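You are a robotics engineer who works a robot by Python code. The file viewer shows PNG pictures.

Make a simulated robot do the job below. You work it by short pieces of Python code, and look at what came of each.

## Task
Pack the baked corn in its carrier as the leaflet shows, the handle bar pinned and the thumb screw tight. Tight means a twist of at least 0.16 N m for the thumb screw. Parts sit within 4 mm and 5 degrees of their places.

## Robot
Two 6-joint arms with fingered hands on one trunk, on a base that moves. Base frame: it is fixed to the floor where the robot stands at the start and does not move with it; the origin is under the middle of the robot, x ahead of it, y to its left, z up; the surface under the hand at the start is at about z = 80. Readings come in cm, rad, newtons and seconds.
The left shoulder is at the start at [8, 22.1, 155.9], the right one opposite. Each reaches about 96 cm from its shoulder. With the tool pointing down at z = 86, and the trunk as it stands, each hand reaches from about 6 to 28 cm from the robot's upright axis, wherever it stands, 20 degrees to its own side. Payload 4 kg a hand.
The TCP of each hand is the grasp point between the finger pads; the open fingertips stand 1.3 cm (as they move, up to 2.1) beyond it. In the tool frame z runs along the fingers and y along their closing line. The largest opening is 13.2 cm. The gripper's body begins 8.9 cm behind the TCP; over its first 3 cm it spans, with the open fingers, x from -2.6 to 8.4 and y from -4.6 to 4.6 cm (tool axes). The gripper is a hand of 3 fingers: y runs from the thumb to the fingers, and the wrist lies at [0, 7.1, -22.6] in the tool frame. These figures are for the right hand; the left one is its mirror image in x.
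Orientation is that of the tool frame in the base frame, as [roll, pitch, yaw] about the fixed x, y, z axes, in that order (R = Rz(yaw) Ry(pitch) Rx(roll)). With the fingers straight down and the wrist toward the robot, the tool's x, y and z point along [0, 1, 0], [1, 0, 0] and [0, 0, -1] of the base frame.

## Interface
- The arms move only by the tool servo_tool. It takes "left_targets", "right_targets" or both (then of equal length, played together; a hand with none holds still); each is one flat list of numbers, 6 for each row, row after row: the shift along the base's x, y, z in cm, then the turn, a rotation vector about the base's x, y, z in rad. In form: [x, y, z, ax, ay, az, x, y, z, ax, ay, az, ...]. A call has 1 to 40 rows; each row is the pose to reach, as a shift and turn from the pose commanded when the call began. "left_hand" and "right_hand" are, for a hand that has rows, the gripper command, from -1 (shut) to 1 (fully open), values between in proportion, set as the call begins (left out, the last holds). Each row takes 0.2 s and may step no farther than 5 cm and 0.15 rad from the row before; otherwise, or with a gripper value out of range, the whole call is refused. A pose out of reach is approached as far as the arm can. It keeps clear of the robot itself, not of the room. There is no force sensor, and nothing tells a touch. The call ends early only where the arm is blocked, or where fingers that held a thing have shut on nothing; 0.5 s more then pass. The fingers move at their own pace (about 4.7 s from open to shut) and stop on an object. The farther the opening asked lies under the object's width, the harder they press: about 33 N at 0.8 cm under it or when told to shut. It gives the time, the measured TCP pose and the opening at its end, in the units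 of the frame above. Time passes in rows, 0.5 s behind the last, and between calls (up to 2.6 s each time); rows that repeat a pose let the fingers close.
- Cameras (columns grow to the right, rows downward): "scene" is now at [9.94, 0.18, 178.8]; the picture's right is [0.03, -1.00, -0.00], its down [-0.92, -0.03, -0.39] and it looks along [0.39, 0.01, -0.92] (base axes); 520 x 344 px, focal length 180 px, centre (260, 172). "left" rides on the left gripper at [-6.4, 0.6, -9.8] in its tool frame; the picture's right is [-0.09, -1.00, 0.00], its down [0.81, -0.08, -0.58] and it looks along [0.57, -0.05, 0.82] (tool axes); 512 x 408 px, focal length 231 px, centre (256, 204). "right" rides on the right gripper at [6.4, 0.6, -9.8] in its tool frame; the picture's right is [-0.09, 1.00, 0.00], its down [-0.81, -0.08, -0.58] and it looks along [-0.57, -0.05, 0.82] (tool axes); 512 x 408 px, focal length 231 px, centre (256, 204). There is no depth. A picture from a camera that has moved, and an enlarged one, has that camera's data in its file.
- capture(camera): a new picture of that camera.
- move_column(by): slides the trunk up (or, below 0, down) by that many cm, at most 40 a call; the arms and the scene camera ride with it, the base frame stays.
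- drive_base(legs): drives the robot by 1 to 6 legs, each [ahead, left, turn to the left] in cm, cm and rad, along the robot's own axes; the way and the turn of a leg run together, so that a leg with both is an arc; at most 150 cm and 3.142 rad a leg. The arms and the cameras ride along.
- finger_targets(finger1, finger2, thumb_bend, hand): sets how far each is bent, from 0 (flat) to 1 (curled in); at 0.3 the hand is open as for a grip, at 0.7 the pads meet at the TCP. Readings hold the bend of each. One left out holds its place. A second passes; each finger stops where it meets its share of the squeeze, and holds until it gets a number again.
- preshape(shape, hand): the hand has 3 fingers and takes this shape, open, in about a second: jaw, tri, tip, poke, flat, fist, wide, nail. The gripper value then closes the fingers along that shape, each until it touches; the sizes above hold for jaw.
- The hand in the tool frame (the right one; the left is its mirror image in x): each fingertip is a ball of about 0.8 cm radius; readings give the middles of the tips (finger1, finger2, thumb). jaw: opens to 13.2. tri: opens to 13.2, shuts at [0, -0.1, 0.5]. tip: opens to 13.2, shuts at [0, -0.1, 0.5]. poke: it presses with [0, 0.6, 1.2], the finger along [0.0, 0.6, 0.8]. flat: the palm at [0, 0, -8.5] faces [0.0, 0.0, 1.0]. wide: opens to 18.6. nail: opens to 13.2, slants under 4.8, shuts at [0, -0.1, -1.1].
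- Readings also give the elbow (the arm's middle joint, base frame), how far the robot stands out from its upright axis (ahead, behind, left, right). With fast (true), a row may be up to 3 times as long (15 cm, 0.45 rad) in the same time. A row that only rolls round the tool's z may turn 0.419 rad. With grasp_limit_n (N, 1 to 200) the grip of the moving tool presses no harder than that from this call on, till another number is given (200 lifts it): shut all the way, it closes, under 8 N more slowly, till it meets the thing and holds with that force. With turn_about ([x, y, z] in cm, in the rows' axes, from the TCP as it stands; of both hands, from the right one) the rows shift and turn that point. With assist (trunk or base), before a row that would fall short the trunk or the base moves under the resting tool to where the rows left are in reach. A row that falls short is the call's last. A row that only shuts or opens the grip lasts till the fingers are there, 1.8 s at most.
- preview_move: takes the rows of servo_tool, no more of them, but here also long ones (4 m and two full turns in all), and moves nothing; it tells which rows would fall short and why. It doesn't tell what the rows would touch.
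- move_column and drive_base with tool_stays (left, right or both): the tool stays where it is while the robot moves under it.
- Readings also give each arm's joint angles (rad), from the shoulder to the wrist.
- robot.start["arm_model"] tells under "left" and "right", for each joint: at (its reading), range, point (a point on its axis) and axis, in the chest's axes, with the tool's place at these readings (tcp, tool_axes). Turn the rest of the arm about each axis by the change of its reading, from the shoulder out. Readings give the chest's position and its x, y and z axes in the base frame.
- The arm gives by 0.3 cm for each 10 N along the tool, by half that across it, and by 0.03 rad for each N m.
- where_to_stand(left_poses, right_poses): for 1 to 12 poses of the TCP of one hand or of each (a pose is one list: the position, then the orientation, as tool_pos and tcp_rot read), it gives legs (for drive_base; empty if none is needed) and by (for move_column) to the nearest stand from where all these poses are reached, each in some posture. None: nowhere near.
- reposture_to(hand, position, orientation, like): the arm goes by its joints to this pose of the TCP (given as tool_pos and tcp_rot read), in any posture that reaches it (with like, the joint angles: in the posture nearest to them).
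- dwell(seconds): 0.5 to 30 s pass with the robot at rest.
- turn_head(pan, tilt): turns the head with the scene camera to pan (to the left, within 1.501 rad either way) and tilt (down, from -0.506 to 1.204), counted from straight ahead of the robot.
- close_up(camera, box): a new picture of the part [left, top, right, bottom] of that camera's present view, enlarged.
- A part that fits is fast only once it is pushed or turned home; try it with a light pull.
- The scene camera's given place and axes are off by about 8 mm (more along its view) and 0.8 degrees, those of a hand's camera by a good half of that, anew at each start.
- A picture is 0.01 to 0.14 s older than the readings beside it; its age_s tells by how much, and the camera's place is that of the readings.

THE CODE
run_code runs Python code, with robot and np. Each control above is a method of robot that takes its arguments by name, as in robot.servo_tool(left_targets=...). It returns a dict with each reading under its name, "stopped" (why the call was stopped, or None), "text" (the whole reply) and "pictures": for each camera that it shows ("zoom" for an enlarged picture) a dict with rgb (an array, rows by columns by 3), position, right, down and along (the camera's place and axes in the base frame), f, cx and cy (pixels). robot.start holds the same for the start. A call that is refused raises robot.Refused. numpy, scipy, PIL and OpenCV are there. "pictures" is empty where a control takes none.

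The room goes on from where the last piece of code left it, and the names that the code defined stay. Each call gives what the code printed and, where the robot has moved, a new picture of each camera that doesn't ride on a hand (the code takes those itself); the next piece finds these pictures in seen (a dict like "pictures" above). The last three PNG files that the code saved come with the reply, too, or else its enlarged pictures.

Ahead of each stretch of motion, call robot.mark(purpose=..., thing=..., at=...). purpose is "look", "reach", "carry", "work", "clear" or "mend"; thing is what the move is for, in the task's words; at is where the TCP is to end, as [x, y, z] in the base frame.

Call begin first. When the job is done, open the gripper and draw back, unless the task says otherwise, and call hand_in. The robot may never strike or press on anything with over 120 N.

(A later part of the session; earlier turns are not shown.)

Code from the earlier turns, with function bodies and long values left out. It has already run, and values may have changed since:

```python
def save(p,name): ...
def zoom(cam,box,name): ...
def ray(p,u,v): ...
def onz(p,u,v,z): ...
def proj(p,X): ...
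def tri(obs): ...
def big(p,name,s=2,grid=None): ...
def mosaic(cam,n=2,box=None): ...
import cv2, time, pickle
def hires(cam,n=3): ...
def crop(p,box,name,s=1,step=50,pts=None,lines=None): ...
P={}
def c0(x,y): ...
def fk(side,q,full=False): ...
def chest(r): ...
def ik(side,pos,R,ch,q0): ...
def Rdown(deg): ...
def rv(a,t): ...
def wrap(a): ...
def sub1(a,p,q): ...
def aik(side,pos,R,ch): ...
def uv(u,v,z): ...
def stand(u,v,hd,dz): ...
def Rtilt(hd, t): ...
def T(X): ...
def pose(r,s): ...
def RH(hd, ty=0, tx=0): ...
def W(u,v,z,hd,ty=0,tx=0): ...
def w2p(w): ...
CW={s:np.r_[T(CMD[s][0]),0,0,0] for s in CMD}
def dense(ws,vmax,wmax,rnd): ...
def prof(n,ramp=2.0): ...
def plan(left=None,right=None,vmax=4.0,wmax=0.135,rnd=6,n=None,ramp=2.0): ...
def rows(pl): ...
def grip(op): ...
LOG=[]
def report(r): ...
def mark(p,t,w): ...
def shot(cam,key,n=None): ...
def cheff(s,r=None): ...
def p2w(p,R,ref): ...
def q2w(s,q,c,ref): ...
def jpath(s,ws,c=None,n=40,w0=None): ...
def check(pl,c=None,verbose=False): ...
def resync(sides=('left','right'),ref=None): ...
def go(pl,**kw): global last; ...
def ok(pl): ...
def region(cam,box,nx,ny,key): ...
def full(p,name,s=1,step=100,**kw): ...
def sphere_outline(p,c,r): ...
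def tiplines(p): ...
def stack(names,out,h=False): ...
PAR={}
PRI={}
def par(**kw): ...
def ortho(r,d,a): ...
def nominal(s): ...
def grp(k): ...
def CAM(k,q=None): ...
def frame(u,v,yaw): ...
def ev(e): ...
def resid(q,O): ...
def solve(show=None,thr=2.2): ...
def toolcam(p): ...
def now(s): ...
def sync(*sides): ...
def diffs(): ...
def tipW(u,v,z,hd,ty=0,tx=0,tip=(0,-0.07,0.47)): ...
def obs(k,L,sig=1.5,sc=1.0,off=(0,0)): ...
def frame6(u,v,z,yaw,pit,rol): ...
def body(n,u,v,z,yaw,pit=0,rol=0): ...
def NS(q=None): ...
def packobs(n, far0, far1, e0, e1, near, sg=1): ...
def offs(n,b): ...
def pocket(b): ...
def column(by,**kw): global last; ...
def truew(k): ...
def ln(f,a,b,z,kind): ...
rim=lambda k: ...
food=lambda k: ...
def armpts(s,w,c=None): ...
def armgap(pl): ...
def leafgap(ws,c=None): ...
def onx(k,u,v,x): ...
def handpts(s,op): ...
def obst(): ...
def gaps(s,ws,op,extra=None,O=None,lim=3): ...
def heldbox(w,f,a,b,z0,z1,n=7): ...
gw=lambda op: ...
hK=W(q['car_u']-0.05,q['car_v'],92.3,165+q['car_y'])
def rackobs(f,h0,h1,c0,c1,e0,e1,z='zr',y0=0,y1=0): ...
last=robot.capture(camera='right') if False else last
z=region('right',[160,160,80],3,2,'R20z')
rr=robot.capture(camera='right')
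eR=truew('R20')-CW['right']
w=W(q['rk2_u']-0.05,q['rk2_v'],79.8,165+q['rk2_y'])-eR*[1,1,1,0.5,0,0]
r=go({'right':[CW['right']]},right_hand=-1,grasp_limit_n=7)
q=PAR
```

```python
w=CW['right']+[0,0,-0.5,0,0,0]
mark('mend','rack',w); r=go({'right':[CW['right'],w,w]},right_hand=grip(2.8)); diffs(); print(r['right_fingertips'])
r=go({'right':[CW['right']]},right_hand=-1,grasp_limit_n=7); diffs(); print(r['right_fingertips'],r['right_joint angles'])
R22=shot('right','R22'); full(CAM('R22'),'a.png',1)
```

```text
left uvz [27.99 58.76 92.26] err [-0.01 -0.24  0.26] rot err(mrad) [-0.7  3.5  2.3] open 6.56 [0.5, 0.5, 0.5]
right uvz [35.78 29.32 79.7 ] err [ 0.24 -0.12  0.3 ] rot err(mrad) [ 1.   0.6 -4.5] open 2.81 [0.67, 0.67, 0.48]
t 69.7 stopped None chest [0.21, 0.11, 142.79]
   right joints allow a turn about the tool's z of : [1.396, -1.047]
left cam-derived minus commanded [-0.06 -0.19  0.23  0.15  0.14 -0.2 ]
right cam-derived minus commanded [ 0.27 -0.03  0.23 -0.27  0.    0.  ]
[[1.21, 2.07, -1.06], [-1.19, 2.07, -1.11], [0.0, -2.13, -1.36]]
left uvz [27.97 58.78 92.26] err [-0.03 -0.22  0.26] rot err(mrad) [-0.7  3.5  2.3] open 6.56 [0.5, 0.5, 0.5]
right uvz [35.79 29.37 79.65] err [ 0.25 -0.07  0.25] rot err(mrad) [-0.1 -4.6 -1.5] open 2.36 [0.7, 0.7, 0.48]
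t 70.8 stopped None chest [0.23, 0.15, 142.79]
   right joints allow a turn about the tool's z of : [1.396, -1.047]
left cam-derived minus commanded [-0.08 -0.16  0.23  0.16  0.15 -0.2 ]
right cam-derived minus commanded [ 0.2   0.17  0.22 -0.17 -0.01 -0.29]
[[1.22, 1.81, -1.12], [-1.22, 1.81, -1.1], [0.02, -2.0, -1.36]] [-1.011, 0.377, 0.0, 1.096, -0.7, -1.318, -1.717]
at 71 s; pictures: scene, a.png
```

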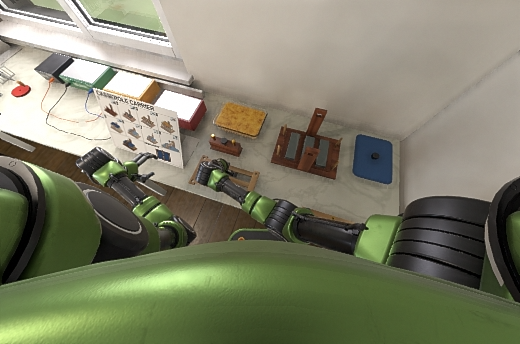

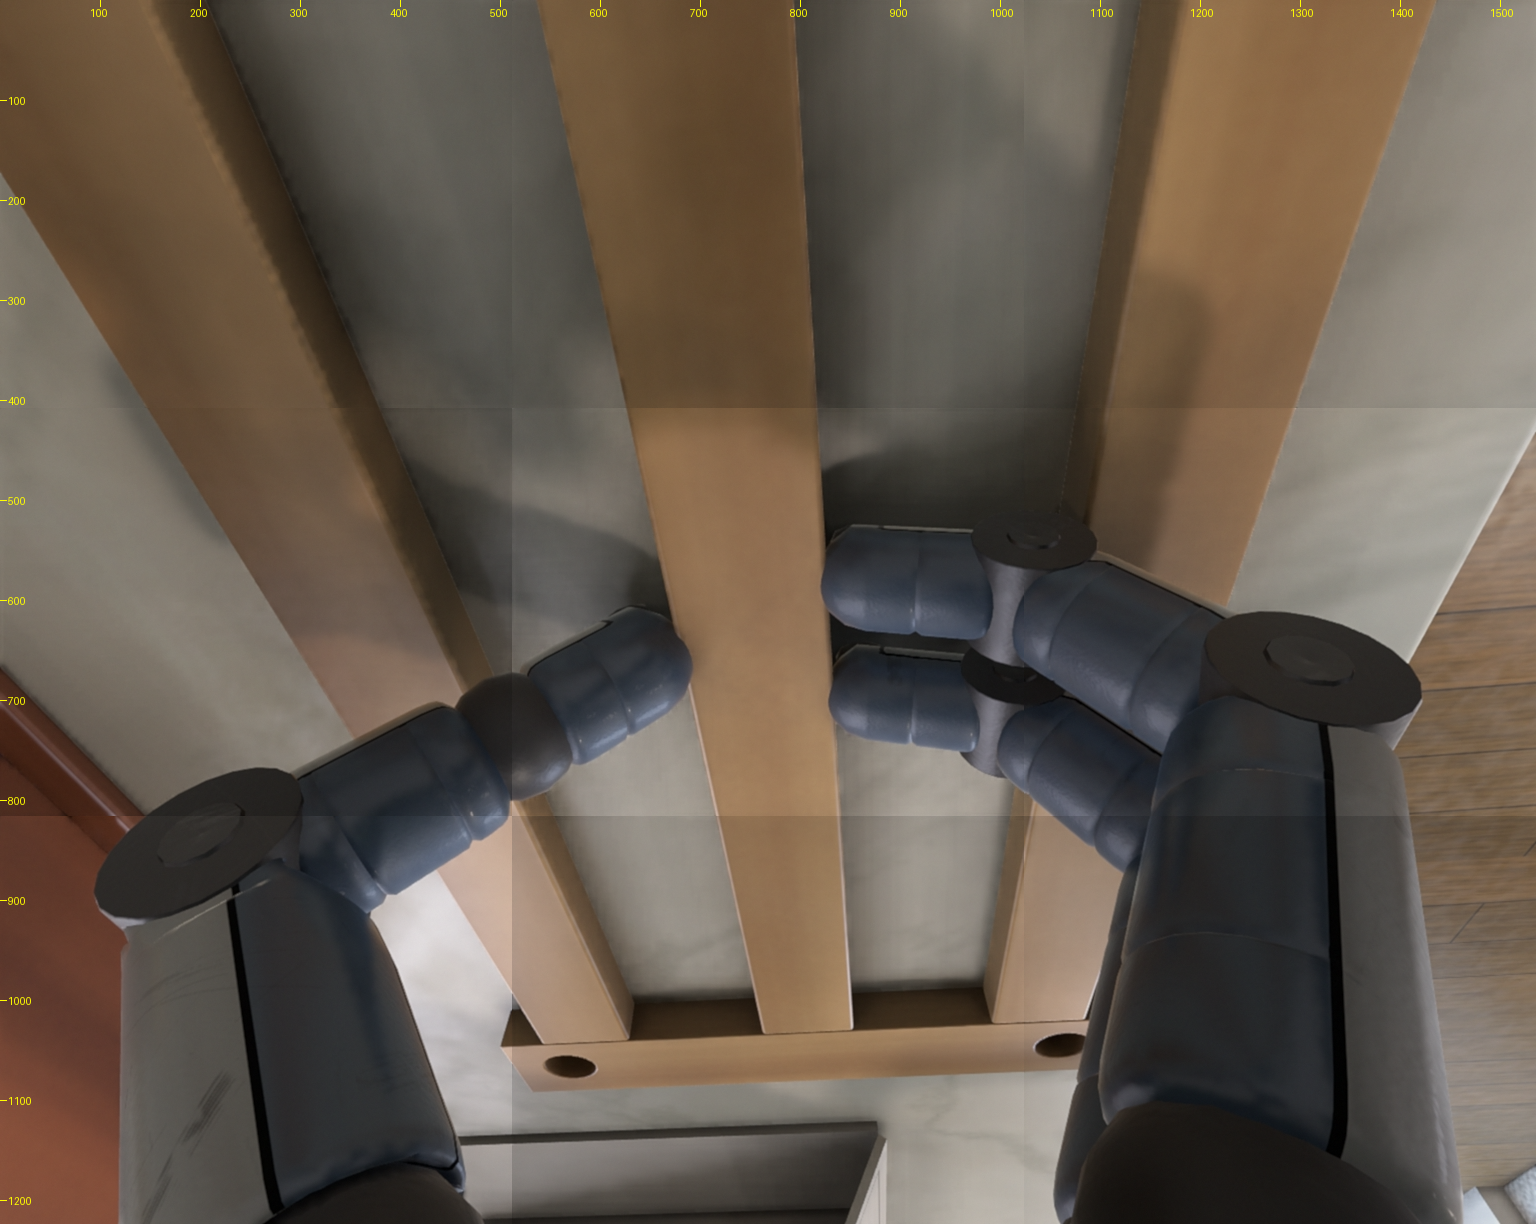

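```python
mark('carry','rack',hK)
r=go(plan(right=[CW['right']+[0,0,2.8,0,0,0]],vmax=0.8)); diffs(); print(r['right_fingertips'])
R23=shot('right','R23'); full(CAM('R23'),'a.png',1)
```

```text
left uvz [27.99 58.79 92.25] err [-0.01 -0.21  0.25] rot err(mrad) [-0.7  3.5  2.3] open 6.56 [0.5, 0.5, 0.5]
right uvz [35.65 29.38 82.03] err [ 0.11 -0.07 -0.17] rot err(mrad) [-3.  -0.5 -3.5] open 2.25 [0.7, 0.7, 0.48]
t 72.4 stopped None chest [0.2, 0.18, 142.88]
   right joints allow a turn about the tool's z of : [4.887, -1.047]
left cam-derived minus commanded [-0.07 -0.15  0.23  0.16  0.16 -0.21]
right cam-derived minus commanded [ 0.03 -0.02 -0.16 -0.15 -0.15 -0.06]
[[1.22, 1.81, -1.12], [-1.22, 1.81, -1.1], [0.01, -1.99, -1.35]]
at 72 s; pictures: scene, a.png
```

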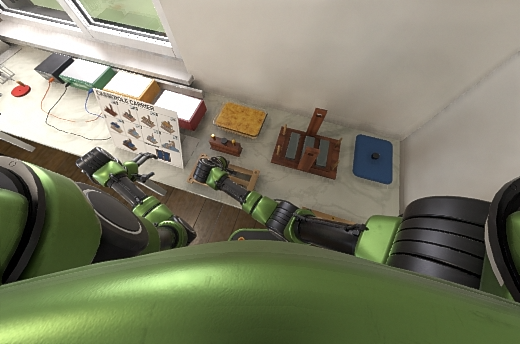

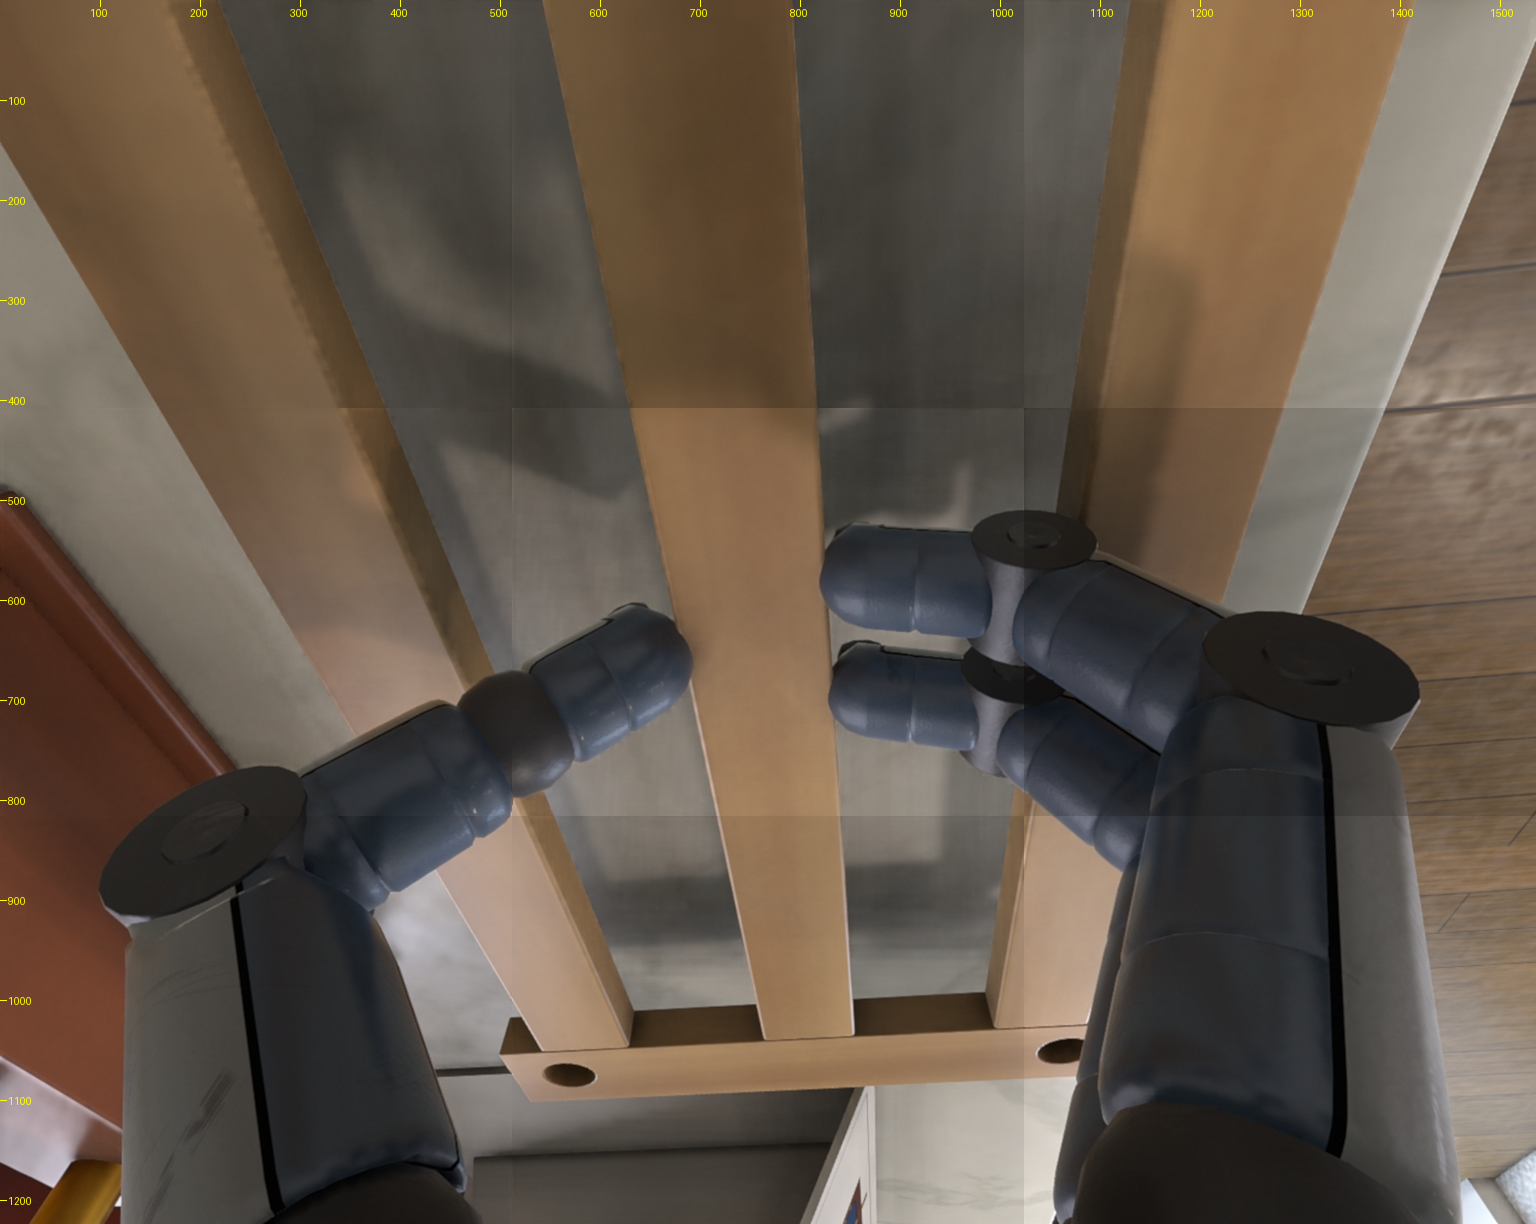

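```python
last=robot.dwell(seconds=1.5); print(last['right_opening'],last['time_s'])
R24=shot('right','R24')
def shift(k0,k1,box):
    a,b=[cv2.cvtColor(P[k]['rgb'][box[1]:box[3],box[0]:box[2]].astype('uint8'),cv2.COLOR_RGB2GRAY).astype('float32') for k in (k0,k1)]
    M=np.eye(2,3,dtype='float32'); cv2.findTransformECC(a,b,M,cv2.MOTION_TRANSLATION); return M[:,2]
print(shift('R23','R24',[530,1020,640,1095]),shift('R23','R24',[980,1000,1075,1070]))
def edge(k,y,x0,x1):
    g=P[k]['rgb'][y-4:y+5,x0:x1].astype(float); g=(g[...,0]-g[...,2]).mean(0); d=np.abs(np.gradient(cv2.GaussianBlur(g[None],(7,1),1.5)[0])); i=d.argmax(); sl=slice(max(i-4,0),i+5)
    return round(x0+0.5+(np.arange(len(d))[sl]*d[sl]).sum()/d[sl].sum(),1)
for k in ('R22','R23','R24'): print(k,edge(k,300,40,140),edge(k,100,1330,1440))
```

```text
2.25 73.9
[0.04 0.2 ] [-0.04  0.16]
R22 80.3 1401.4
R23 94.4 1383.2
R24 94.4 1382.8
at 74 s; pictures: scene, 596_zoom.png, 597_zoom.png, 598_zoom.png
```

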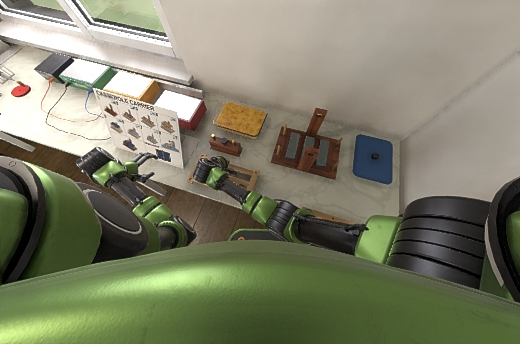

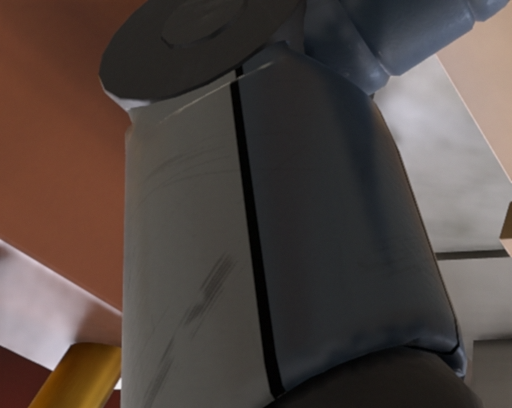

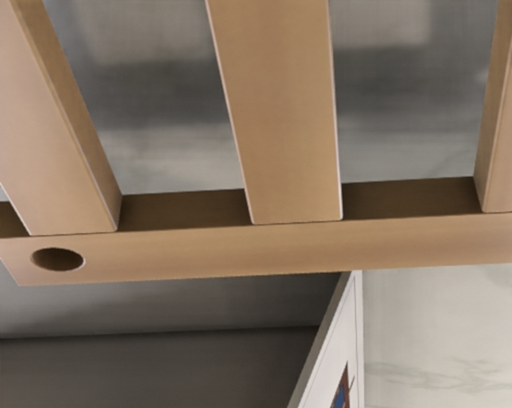

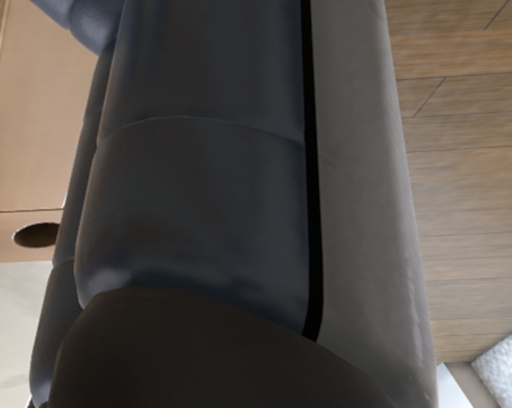

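```python
ns=NS(); q=PAR; w0=CW['right'].copy(); w0[2]=79.75
hk=np.vstack([heldbox(w0,ns['rk2'],7.2,13,80.04,81,9)]+[heldbox(w0,lambda a,b,z:ns['rk2'](a,b+sg*14.5,z),8.4,1.5,80.04,81,9) for sg in (1,-1)])
hK=W(q['car_u']-0.12,q['car_v']+0.03,91.0,165.1+q['car_y'],-0.7)
pl=plan(right=[W(37,19,92,164.5,-0.7),W(63,12.5,92,165.6,-0.7),hK+[0,3,0.6,0,0,0],hK],vmax=2.0,rnd=[5,4,2],ramp=3.5)
good=ok(pl); g=gaps('right',pl['right'],7,hk)
if good and min(v[0] for k,v in g.items() if k not in('table','base'))>0.7:
    mark('carry','rack',hK); r=go(pl); diffs()
    R25=shot('right','R25'); full(CAM('R25'),'a.png',1)
    S25=region('scene',[262,100,34],3,4,'S25car'); full(S25,'b.png',1)
```

```text
right 33 rows; min margin 0.12 min reach 9.0 max dq 0.09 end q [-0.01  0.17  0.    1.71 -0.19 -1.21 -2.88]
right gaps {'table': (0.85, 1, [-1.2, 4.3, 0.5]), 'pinR': (2.09, 21, [-16.0, 8.3, -0.3]), 'dow_nearL': (1.11, 33, [-14.9, 6.2, -0.3]), 'up_near': (0.97, 22, [16.0, 8.3, -0.3]), 'dow_farL': (1.11, 33, [-14.9, -6.4, -0.3]), 'up_far': (1.73, 23, [16.1, -8.5, -0.3]), 'dow_farR': (1.46, 33, [13.9, -6.4, -0.3]), 'dow_nearR': (1.46, 33, [13.9, 6.2, -0.3])}
left uvz [28.01 58.75 92.27] err [ 0.01 -0.25  0.27] rot err(mrad) [-0.7  3.5  2.3] open 6.56 [0.5, 0.5, 0.5]
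right uvz [63.08 -7.43 90.98] err [ 0.13 -0.08 -0.02] rot err(mrad) [-0.8  0.6  2. ] open 2.22 [0.7, 0.7, 0.48]
t 81.1 stopped None chest [0.26, 0.04, 142.94]
   right joints allow a turn about the tool's z of : [1.571, 0.0]
left cam-derived minus commanded [-0.05 -0.19  0.24  0.16  0.13 -0.22]
right cam-derived minus commanded [ 0.06 -0.14 -0.03  0.04 -0.13 -0.  ]
at 81 s; pictures: scene, a.png, b.png
```

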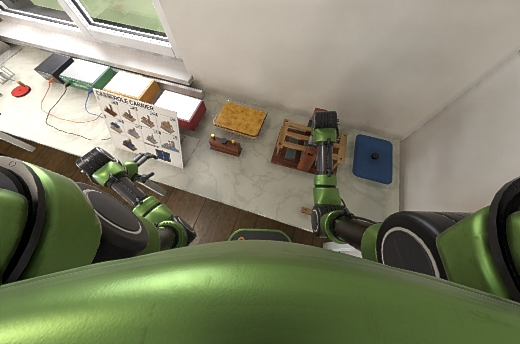

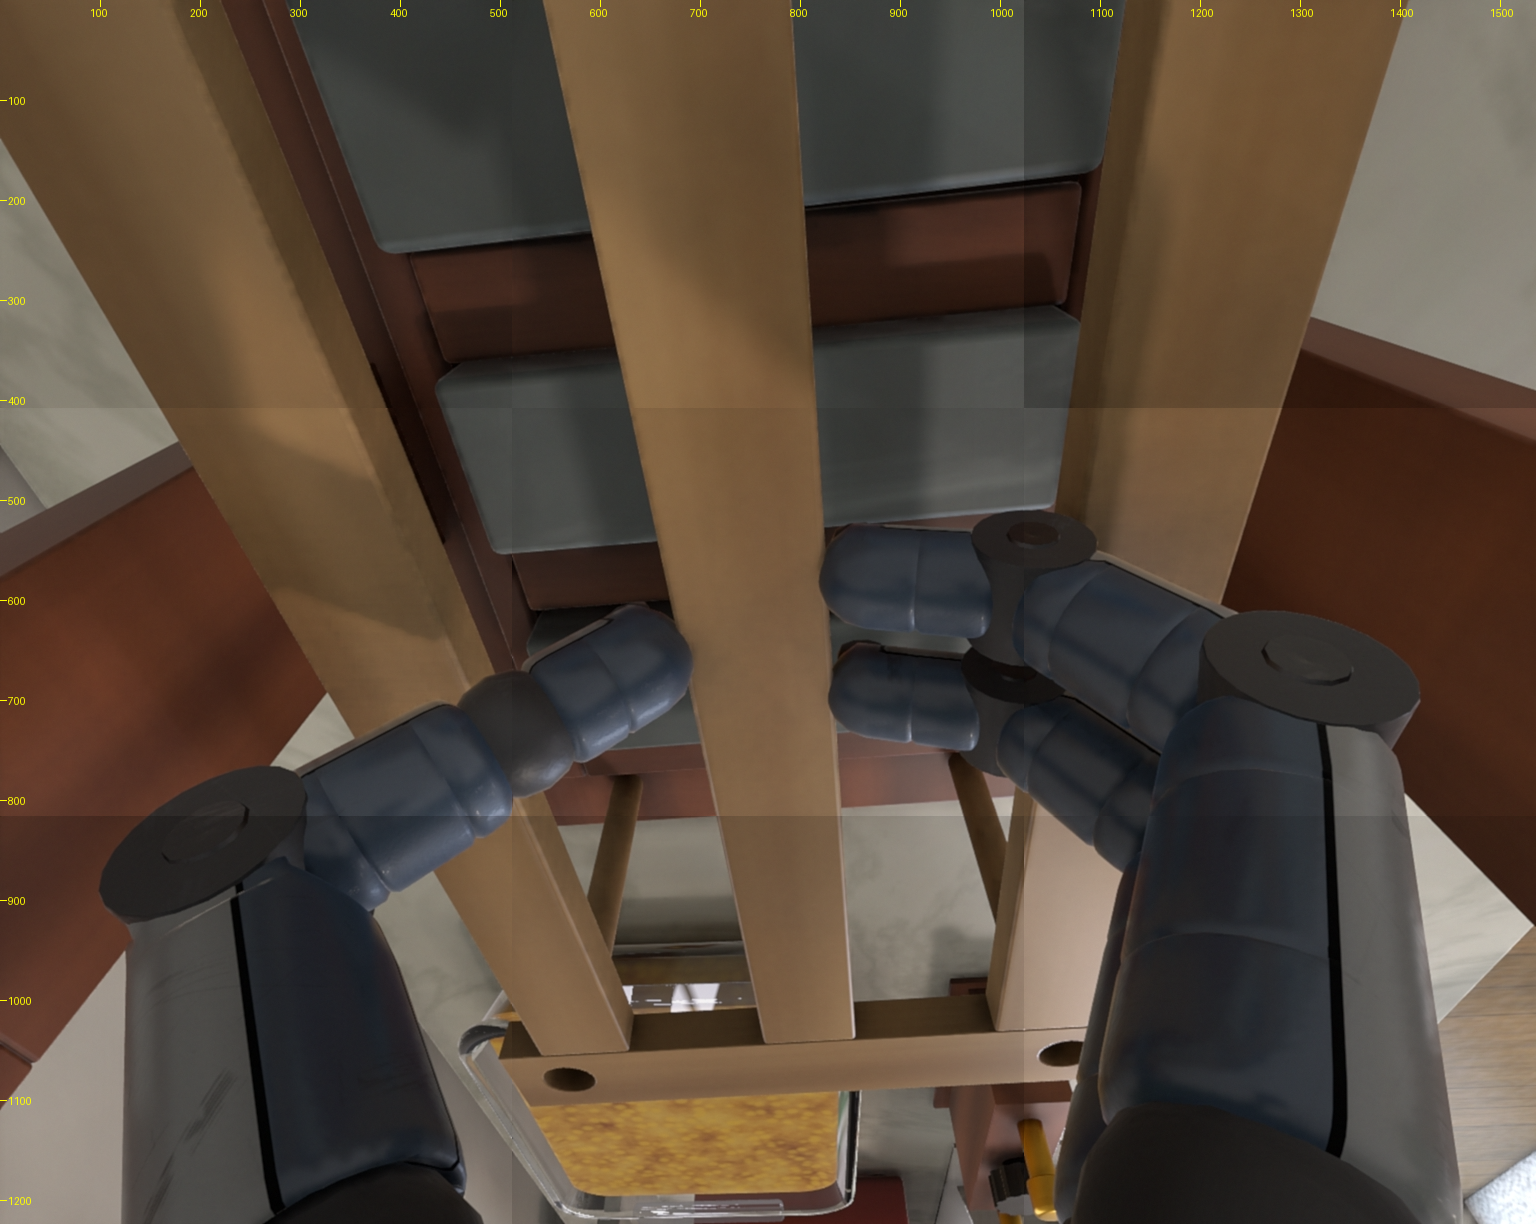

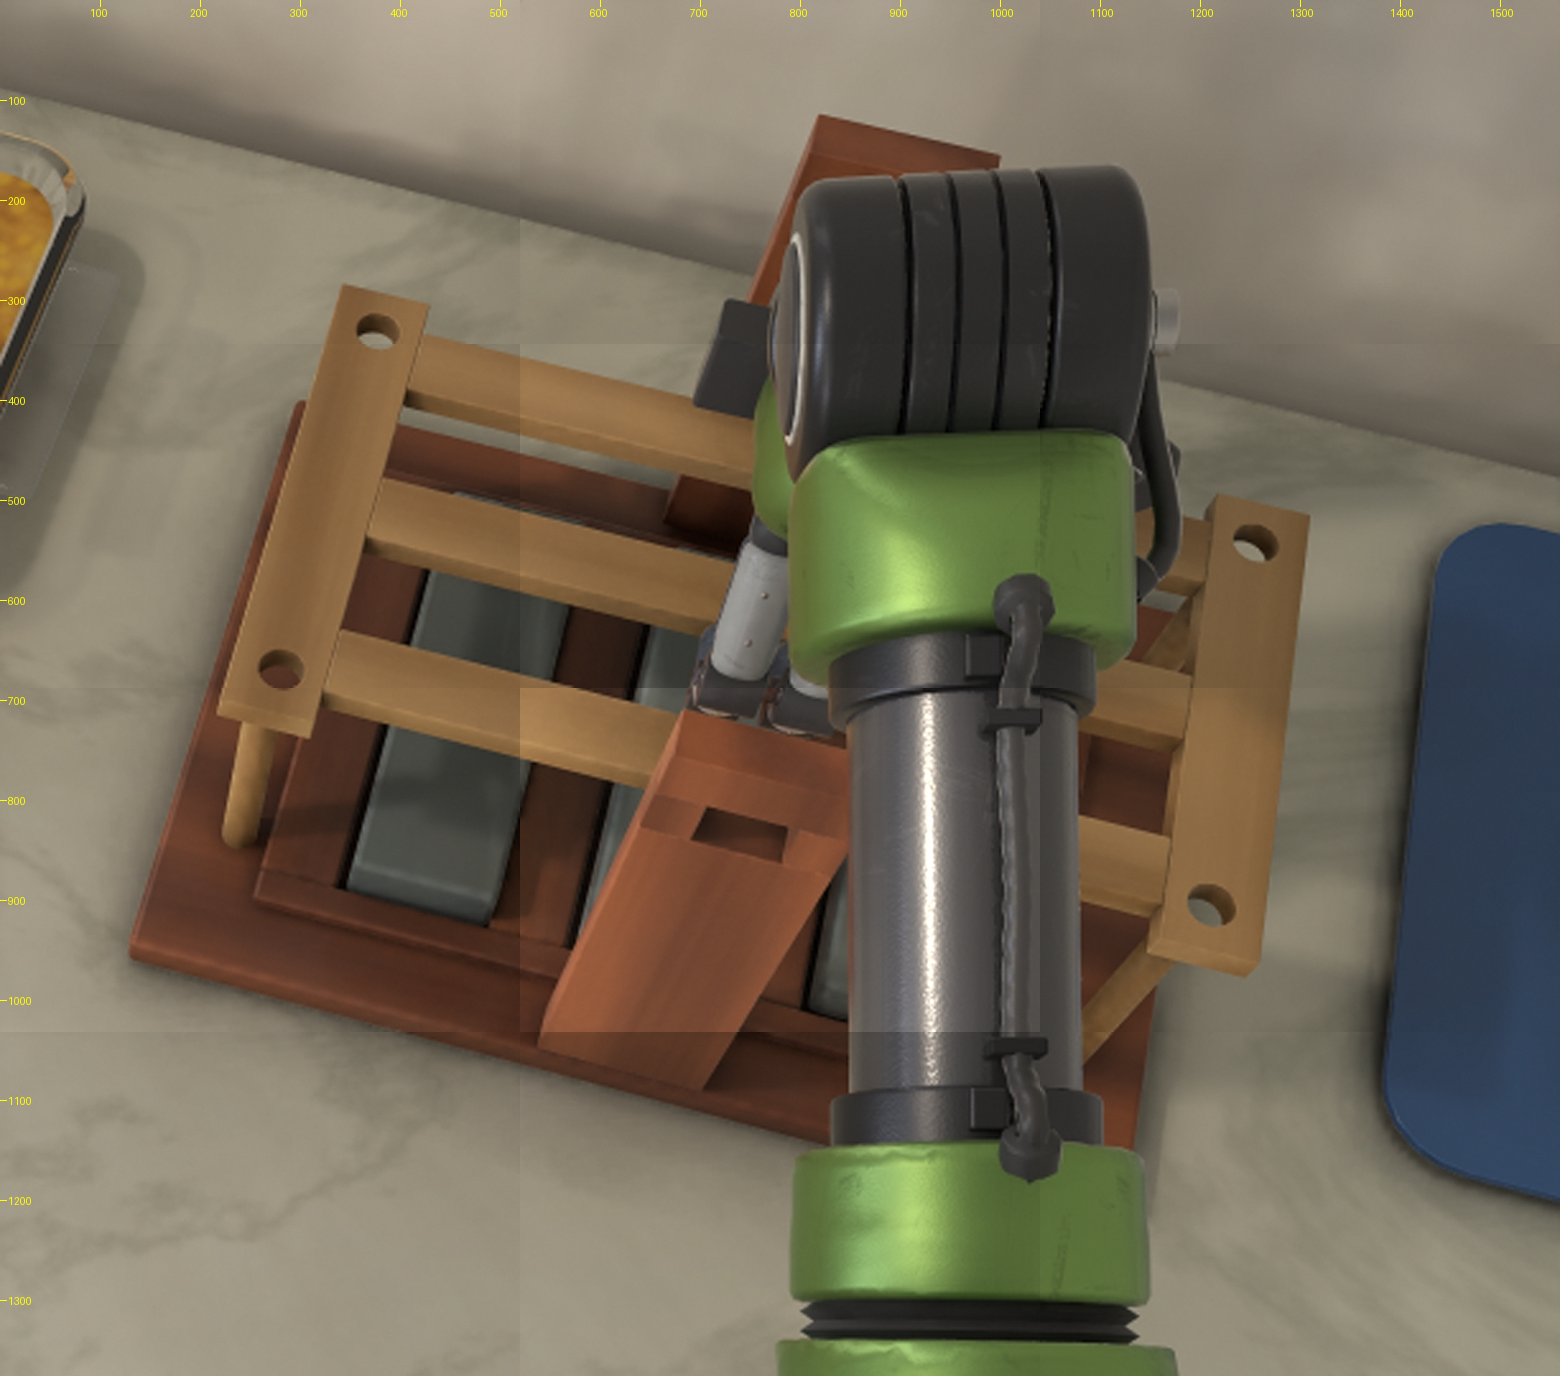

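```python
body('k25',63,-7.4,92.2,0.5)
obs('R25',[('k25(da,db,0)',569.5,1079),('k25(-da,db,0)',1065,1053),('k25(ra,rbi,0)',498,1059),('(k25(sl3,rbi,0),k25(sl3,-5,0))',0,138),('(k25(-sl3,rbi,0),k25(-sl3,-5,0))',1411,0),('(k25(sl1,rbi,0),k25(sl1,-5,0))',543,0),('(k25(-sl1,rbi,0),k25(-sl1,-5,0))',792,0),('k25(sl1,rbi,0)',764,1045),('k25(-sl1,rbi,0)',855,1040),
  ('car(-ai,-b2,zf)',1081,180,3),('(car(A,-wb,zb),car(A,-wb,90))',0,532),('(car(Ai,-wb,zb),car(Ai,-wb,90))',0,577),('(car(-A,-wb,zb),car(-A,-wb,90))',1535,391),('(car(-Ai,-wb,zb),car(-Ai,-wb,90))',1535,441),('(car(Ai,wb,zb),car(Ai,wb,90))',327,692),('(car(-Ai,wb,zb),car(-Ai,wb,90))',1530,922),('car(Ai,wb,s0)',35,1063,3),('(car(A,B,zb),car(-A,B,zb))',570,826),('(car(A,B,zb),car(-A,B,zb))',950,800),('(car(ao,bo,zf),car(ao,-bo,zf))',263,0,3)],2)
obs('S25car',[('k25(da,db,0)',377.5,331.5,1),('k25(-da,db,0)',280.5,669,1),('k25(da,-db,0)',1256,543,1),('k25(-da,-db,0)',1212,905,1),('k25(ra,rb,0)',342,283),('k25(ra,-rb,0)',1311,516),('k25(-ra,-rb,0)',1260,964),('car(A,wb,zu)',819,114),('car(A,-wb,zu)',1001,155),('car(-A,sw,s1)',706,806),('car(-A,sw,s0)',690.5,840),('car(A,B,zb)',296.5,400),('car(-ao,bo,zf)',253,896)],1.5)
solve(show=r'^(k25|R25|S25|car)',thr=3.2); q=PAR
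for a in (1,-1):
    for b in (1,-1): print(a,b,T(ev('car(%d*da,%d*db,zd)-k25(%d*da,%d*db,-.95)'%(a,b,a,b))))
```

```text
rms 0.5840811507791634
  big R5 (pd(-pw,plen,-ph+.15),pd(-pw,-plen,-ph+.15)) [9.53 0.  ]
  big R6 car(-da,-db,zb) [-13.34  -2.48]
  big S16car car(Ai,-sw,s1) [7.88 1.55]
car_u=63.08(0.03); car_v=-7.37(0.03); car_y=0.50(0.05); k25_u=63.03(0.04); k25_v=-7.63(0.04); k25_z=92.29(0.11); k25_y=0.96(0.08); k25_p=-0.00(0.14); k25_r=0.67(0.10); R25_t0=0.06(0.05); R25_r0=-0.0005(0.0015); R25_t1=-0.03(0.04); R25_r1=0.0012(0.0016); R25_t2=-0.03(0.04); R25_r2=-0.0006(0.0013); S25_t0=0.02(0.04); S25_r0=-0.0001(0.0005); S25_t1=0.01(0.04); S25_r1=0.0004(0.0005); S25_t2=0.01(0.04); S25_r2=-0.0001(0.0006)
1 1 [ 0.17  0.2  -1.48]
1 -1 [-0.06  0.19 -1.15]
-1 1 [ 0.17  0.3  -1.48]
-1 -1 [-0.06  0.3  -1.15]
at 81 s; pictures: none, as the robot has not moved
```

```python
w=CW['right']+[0.05,0.25,-2.3,-0.46,-0.67,0]
mark('carry','rack',w); r=go(plan(right=[w+[0,0,1.7,0,0,0],w],vmax=0.6,rnd=0.3)); diffs(); print(r['right_fingertips'])
R26=shot('right','R26'); crop(R26,[300,700,1300,1224],'a.png',1.4,50)
S26=region('scene',[262,100,34],3,4,'S26car'); crop(S26,[100,200,1400,1100],'b.png',1.2,100)
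```

```text
left uvz [28.   58.75 92.26] err [-0.   -0.25  0.26] rot err(mrad) [-0.7  3.5  2.3] open 6.56 [0.5, 0.5, 0.5]
right uvz [63.26 -7.16 88.75] err [ 0.25 -0.07  0.05] rot err(mrad) [-0.1 -2.6  1.1] open 2.22 [0.7, 0.7, 0.48]
t 82.6 stopped None chest [0.26, 0.04, 142.94]
   right joints allow a turn about the tool's z of : [1.745, 0.0]
left cam-derived minus commanded [-0.05 -0.19  0.24  0.16  0.13 -0.22]
right cam-derived minus commanded [ 0.19 -0.05  0.01  0.    0.03 -0.02]
[[1.22, 1.81, -1.12], [-1.22, 1.81, -1.1], [0.01, -1.99, -1.35]]
at 83 s; pictures: scene, a.png, b.png
```

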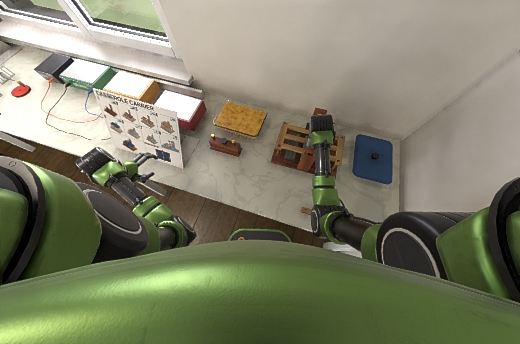

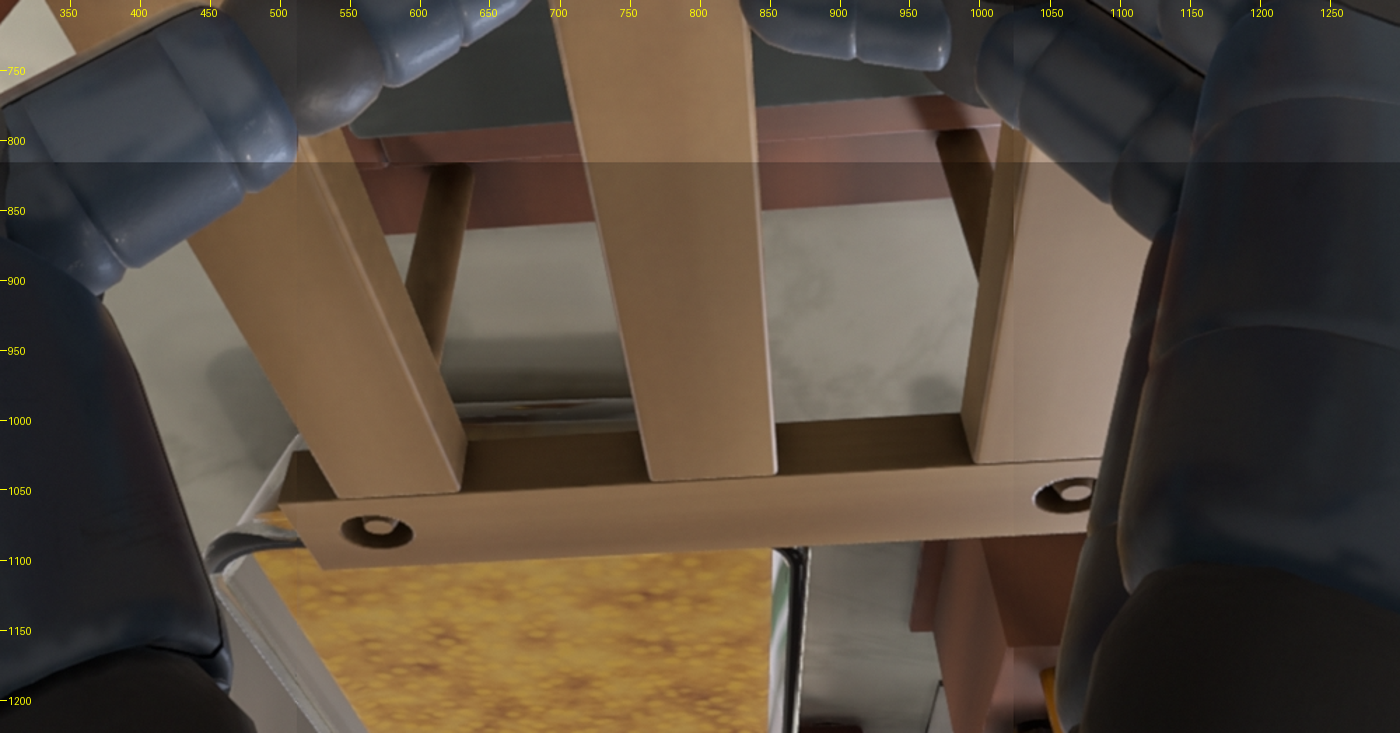

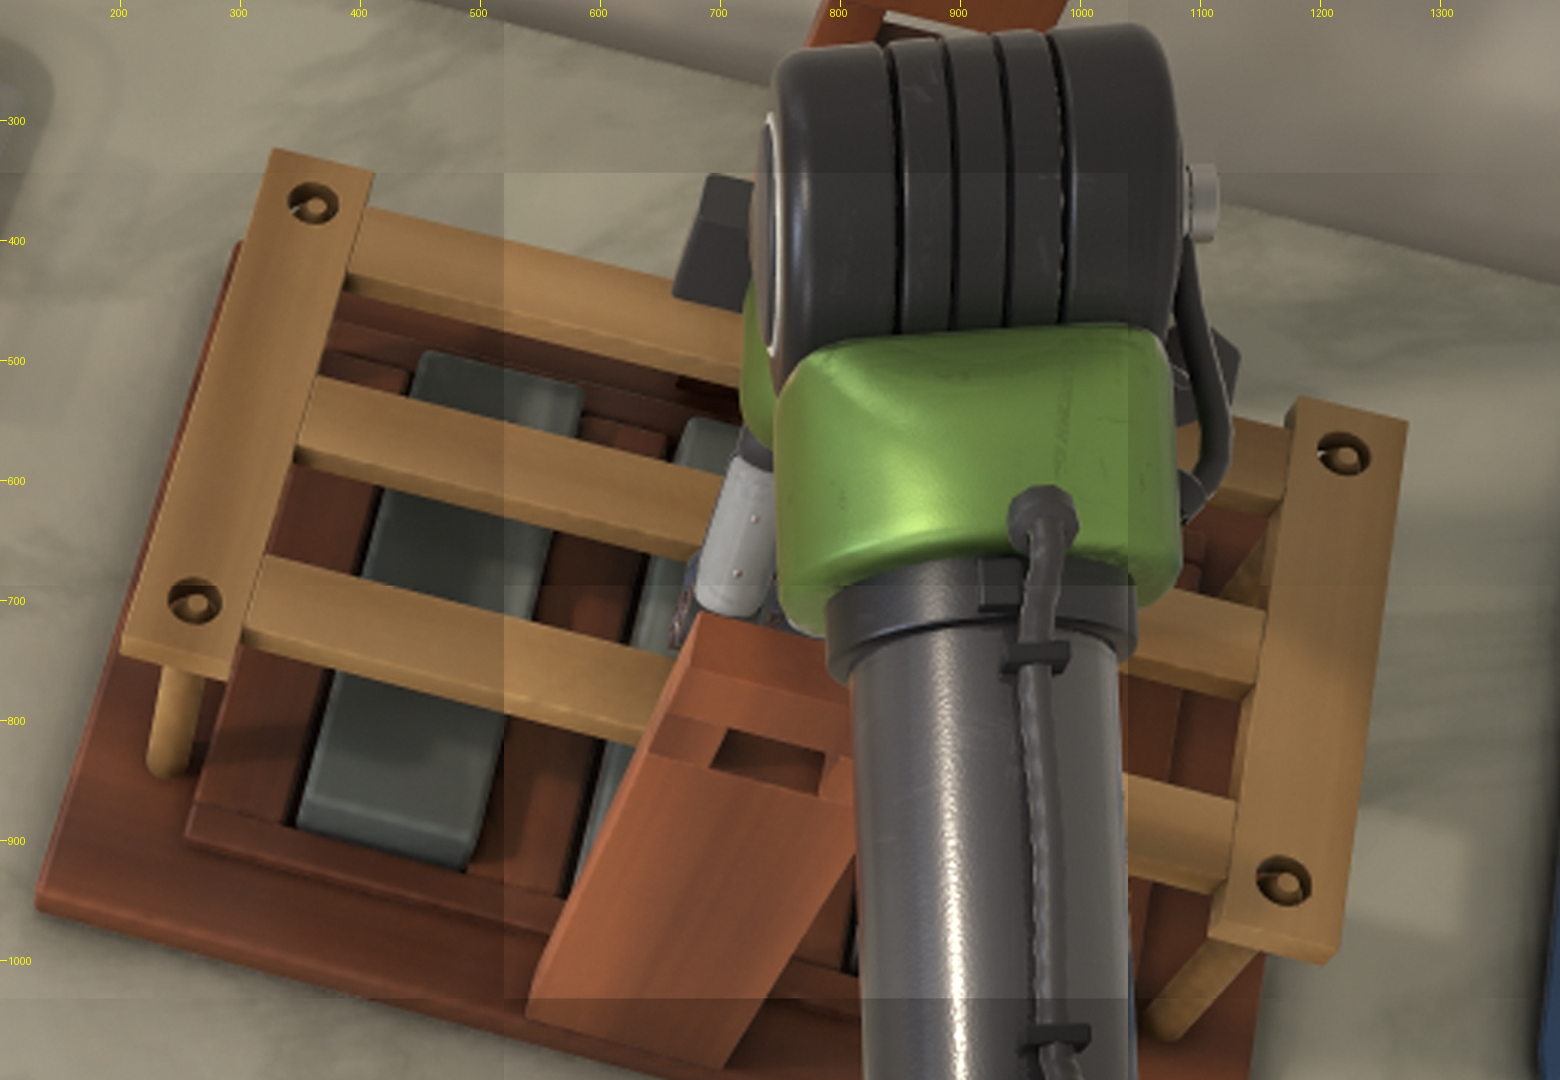

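```python
w=CW['right']+[-0.03,-0.02,-5.2,0,0,0]
mark('carry','rack',w); r=go(plan(right=[w],vmax=0.9)); diffs(); print(r['right_fingertips'])
R27=shot('right','R27'); print(shift('R26','R27',[640,1000,760,1095]))
if not r['bad'] and abs(now('right')[2]-w[2])<0.35:
    mark('clear','rack',w); r=go({'right':[CW['right']]},right_hand=grip(3.6))
R28=shot('right','R28'); full(R28,'a.png',1)
S28=region('scene',[262,100,34],3,4,'S28car'); crop(S28,[100,200,1400,1250],'b.png',1.2,100)
```

```text
left uvz [28.   58.75 92.27] err [-0.   -0.25  0.27] rot err(mrad) [-0.7  3.5  2.3] open 6.56 [0.5, 0.5, 0.5]
right uvz [63.06 -7.32 83.36] err [ 0.09 -0.2  -0.14] rot err(mrad) [-0.1 -2.6  1.1] open 2.22 [0.7, 0.7, 0.48]
t 84.7 stopped None chest [0.26, 0.04, 142.94]
   right joints allow a turn about the tool's z of : [2.094, 0.0]
left cam-derived minus commanded [-0.06 -0.19  0.24  0.16  0.13 -0.22]
right cam-derived minus commanded [ 0.06 -0.01 -0.11  0.08  0.12  0.01]
[[1.22, 1.81, -1.12], [-1.22, 1.81, -1.1], [0.01, -1.99, -1.35]]
[0.67 2.08]
left uvz [27.99 58.76 92.26] err [-0.01 -0.24  0.26] rot err(mrad) [-0.7  3.5  2.3] open 6.56 [0.5, 0.5, 0.5]
right uvz [63.09 -7.16 83.59] err [ 0.12 -0.05  0.09] rot err(mrad) [ 0.9  3.6 -0. ] open 3.69 [0.63, 0.63, 0.48]
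t 86.4 stopped None chest [0.22, 0.06, 142.94]
   right joints allow a turn about the tool's z of : [2.094, 0.0]
at 86 s; pictures: scene, a.png, b.png
```

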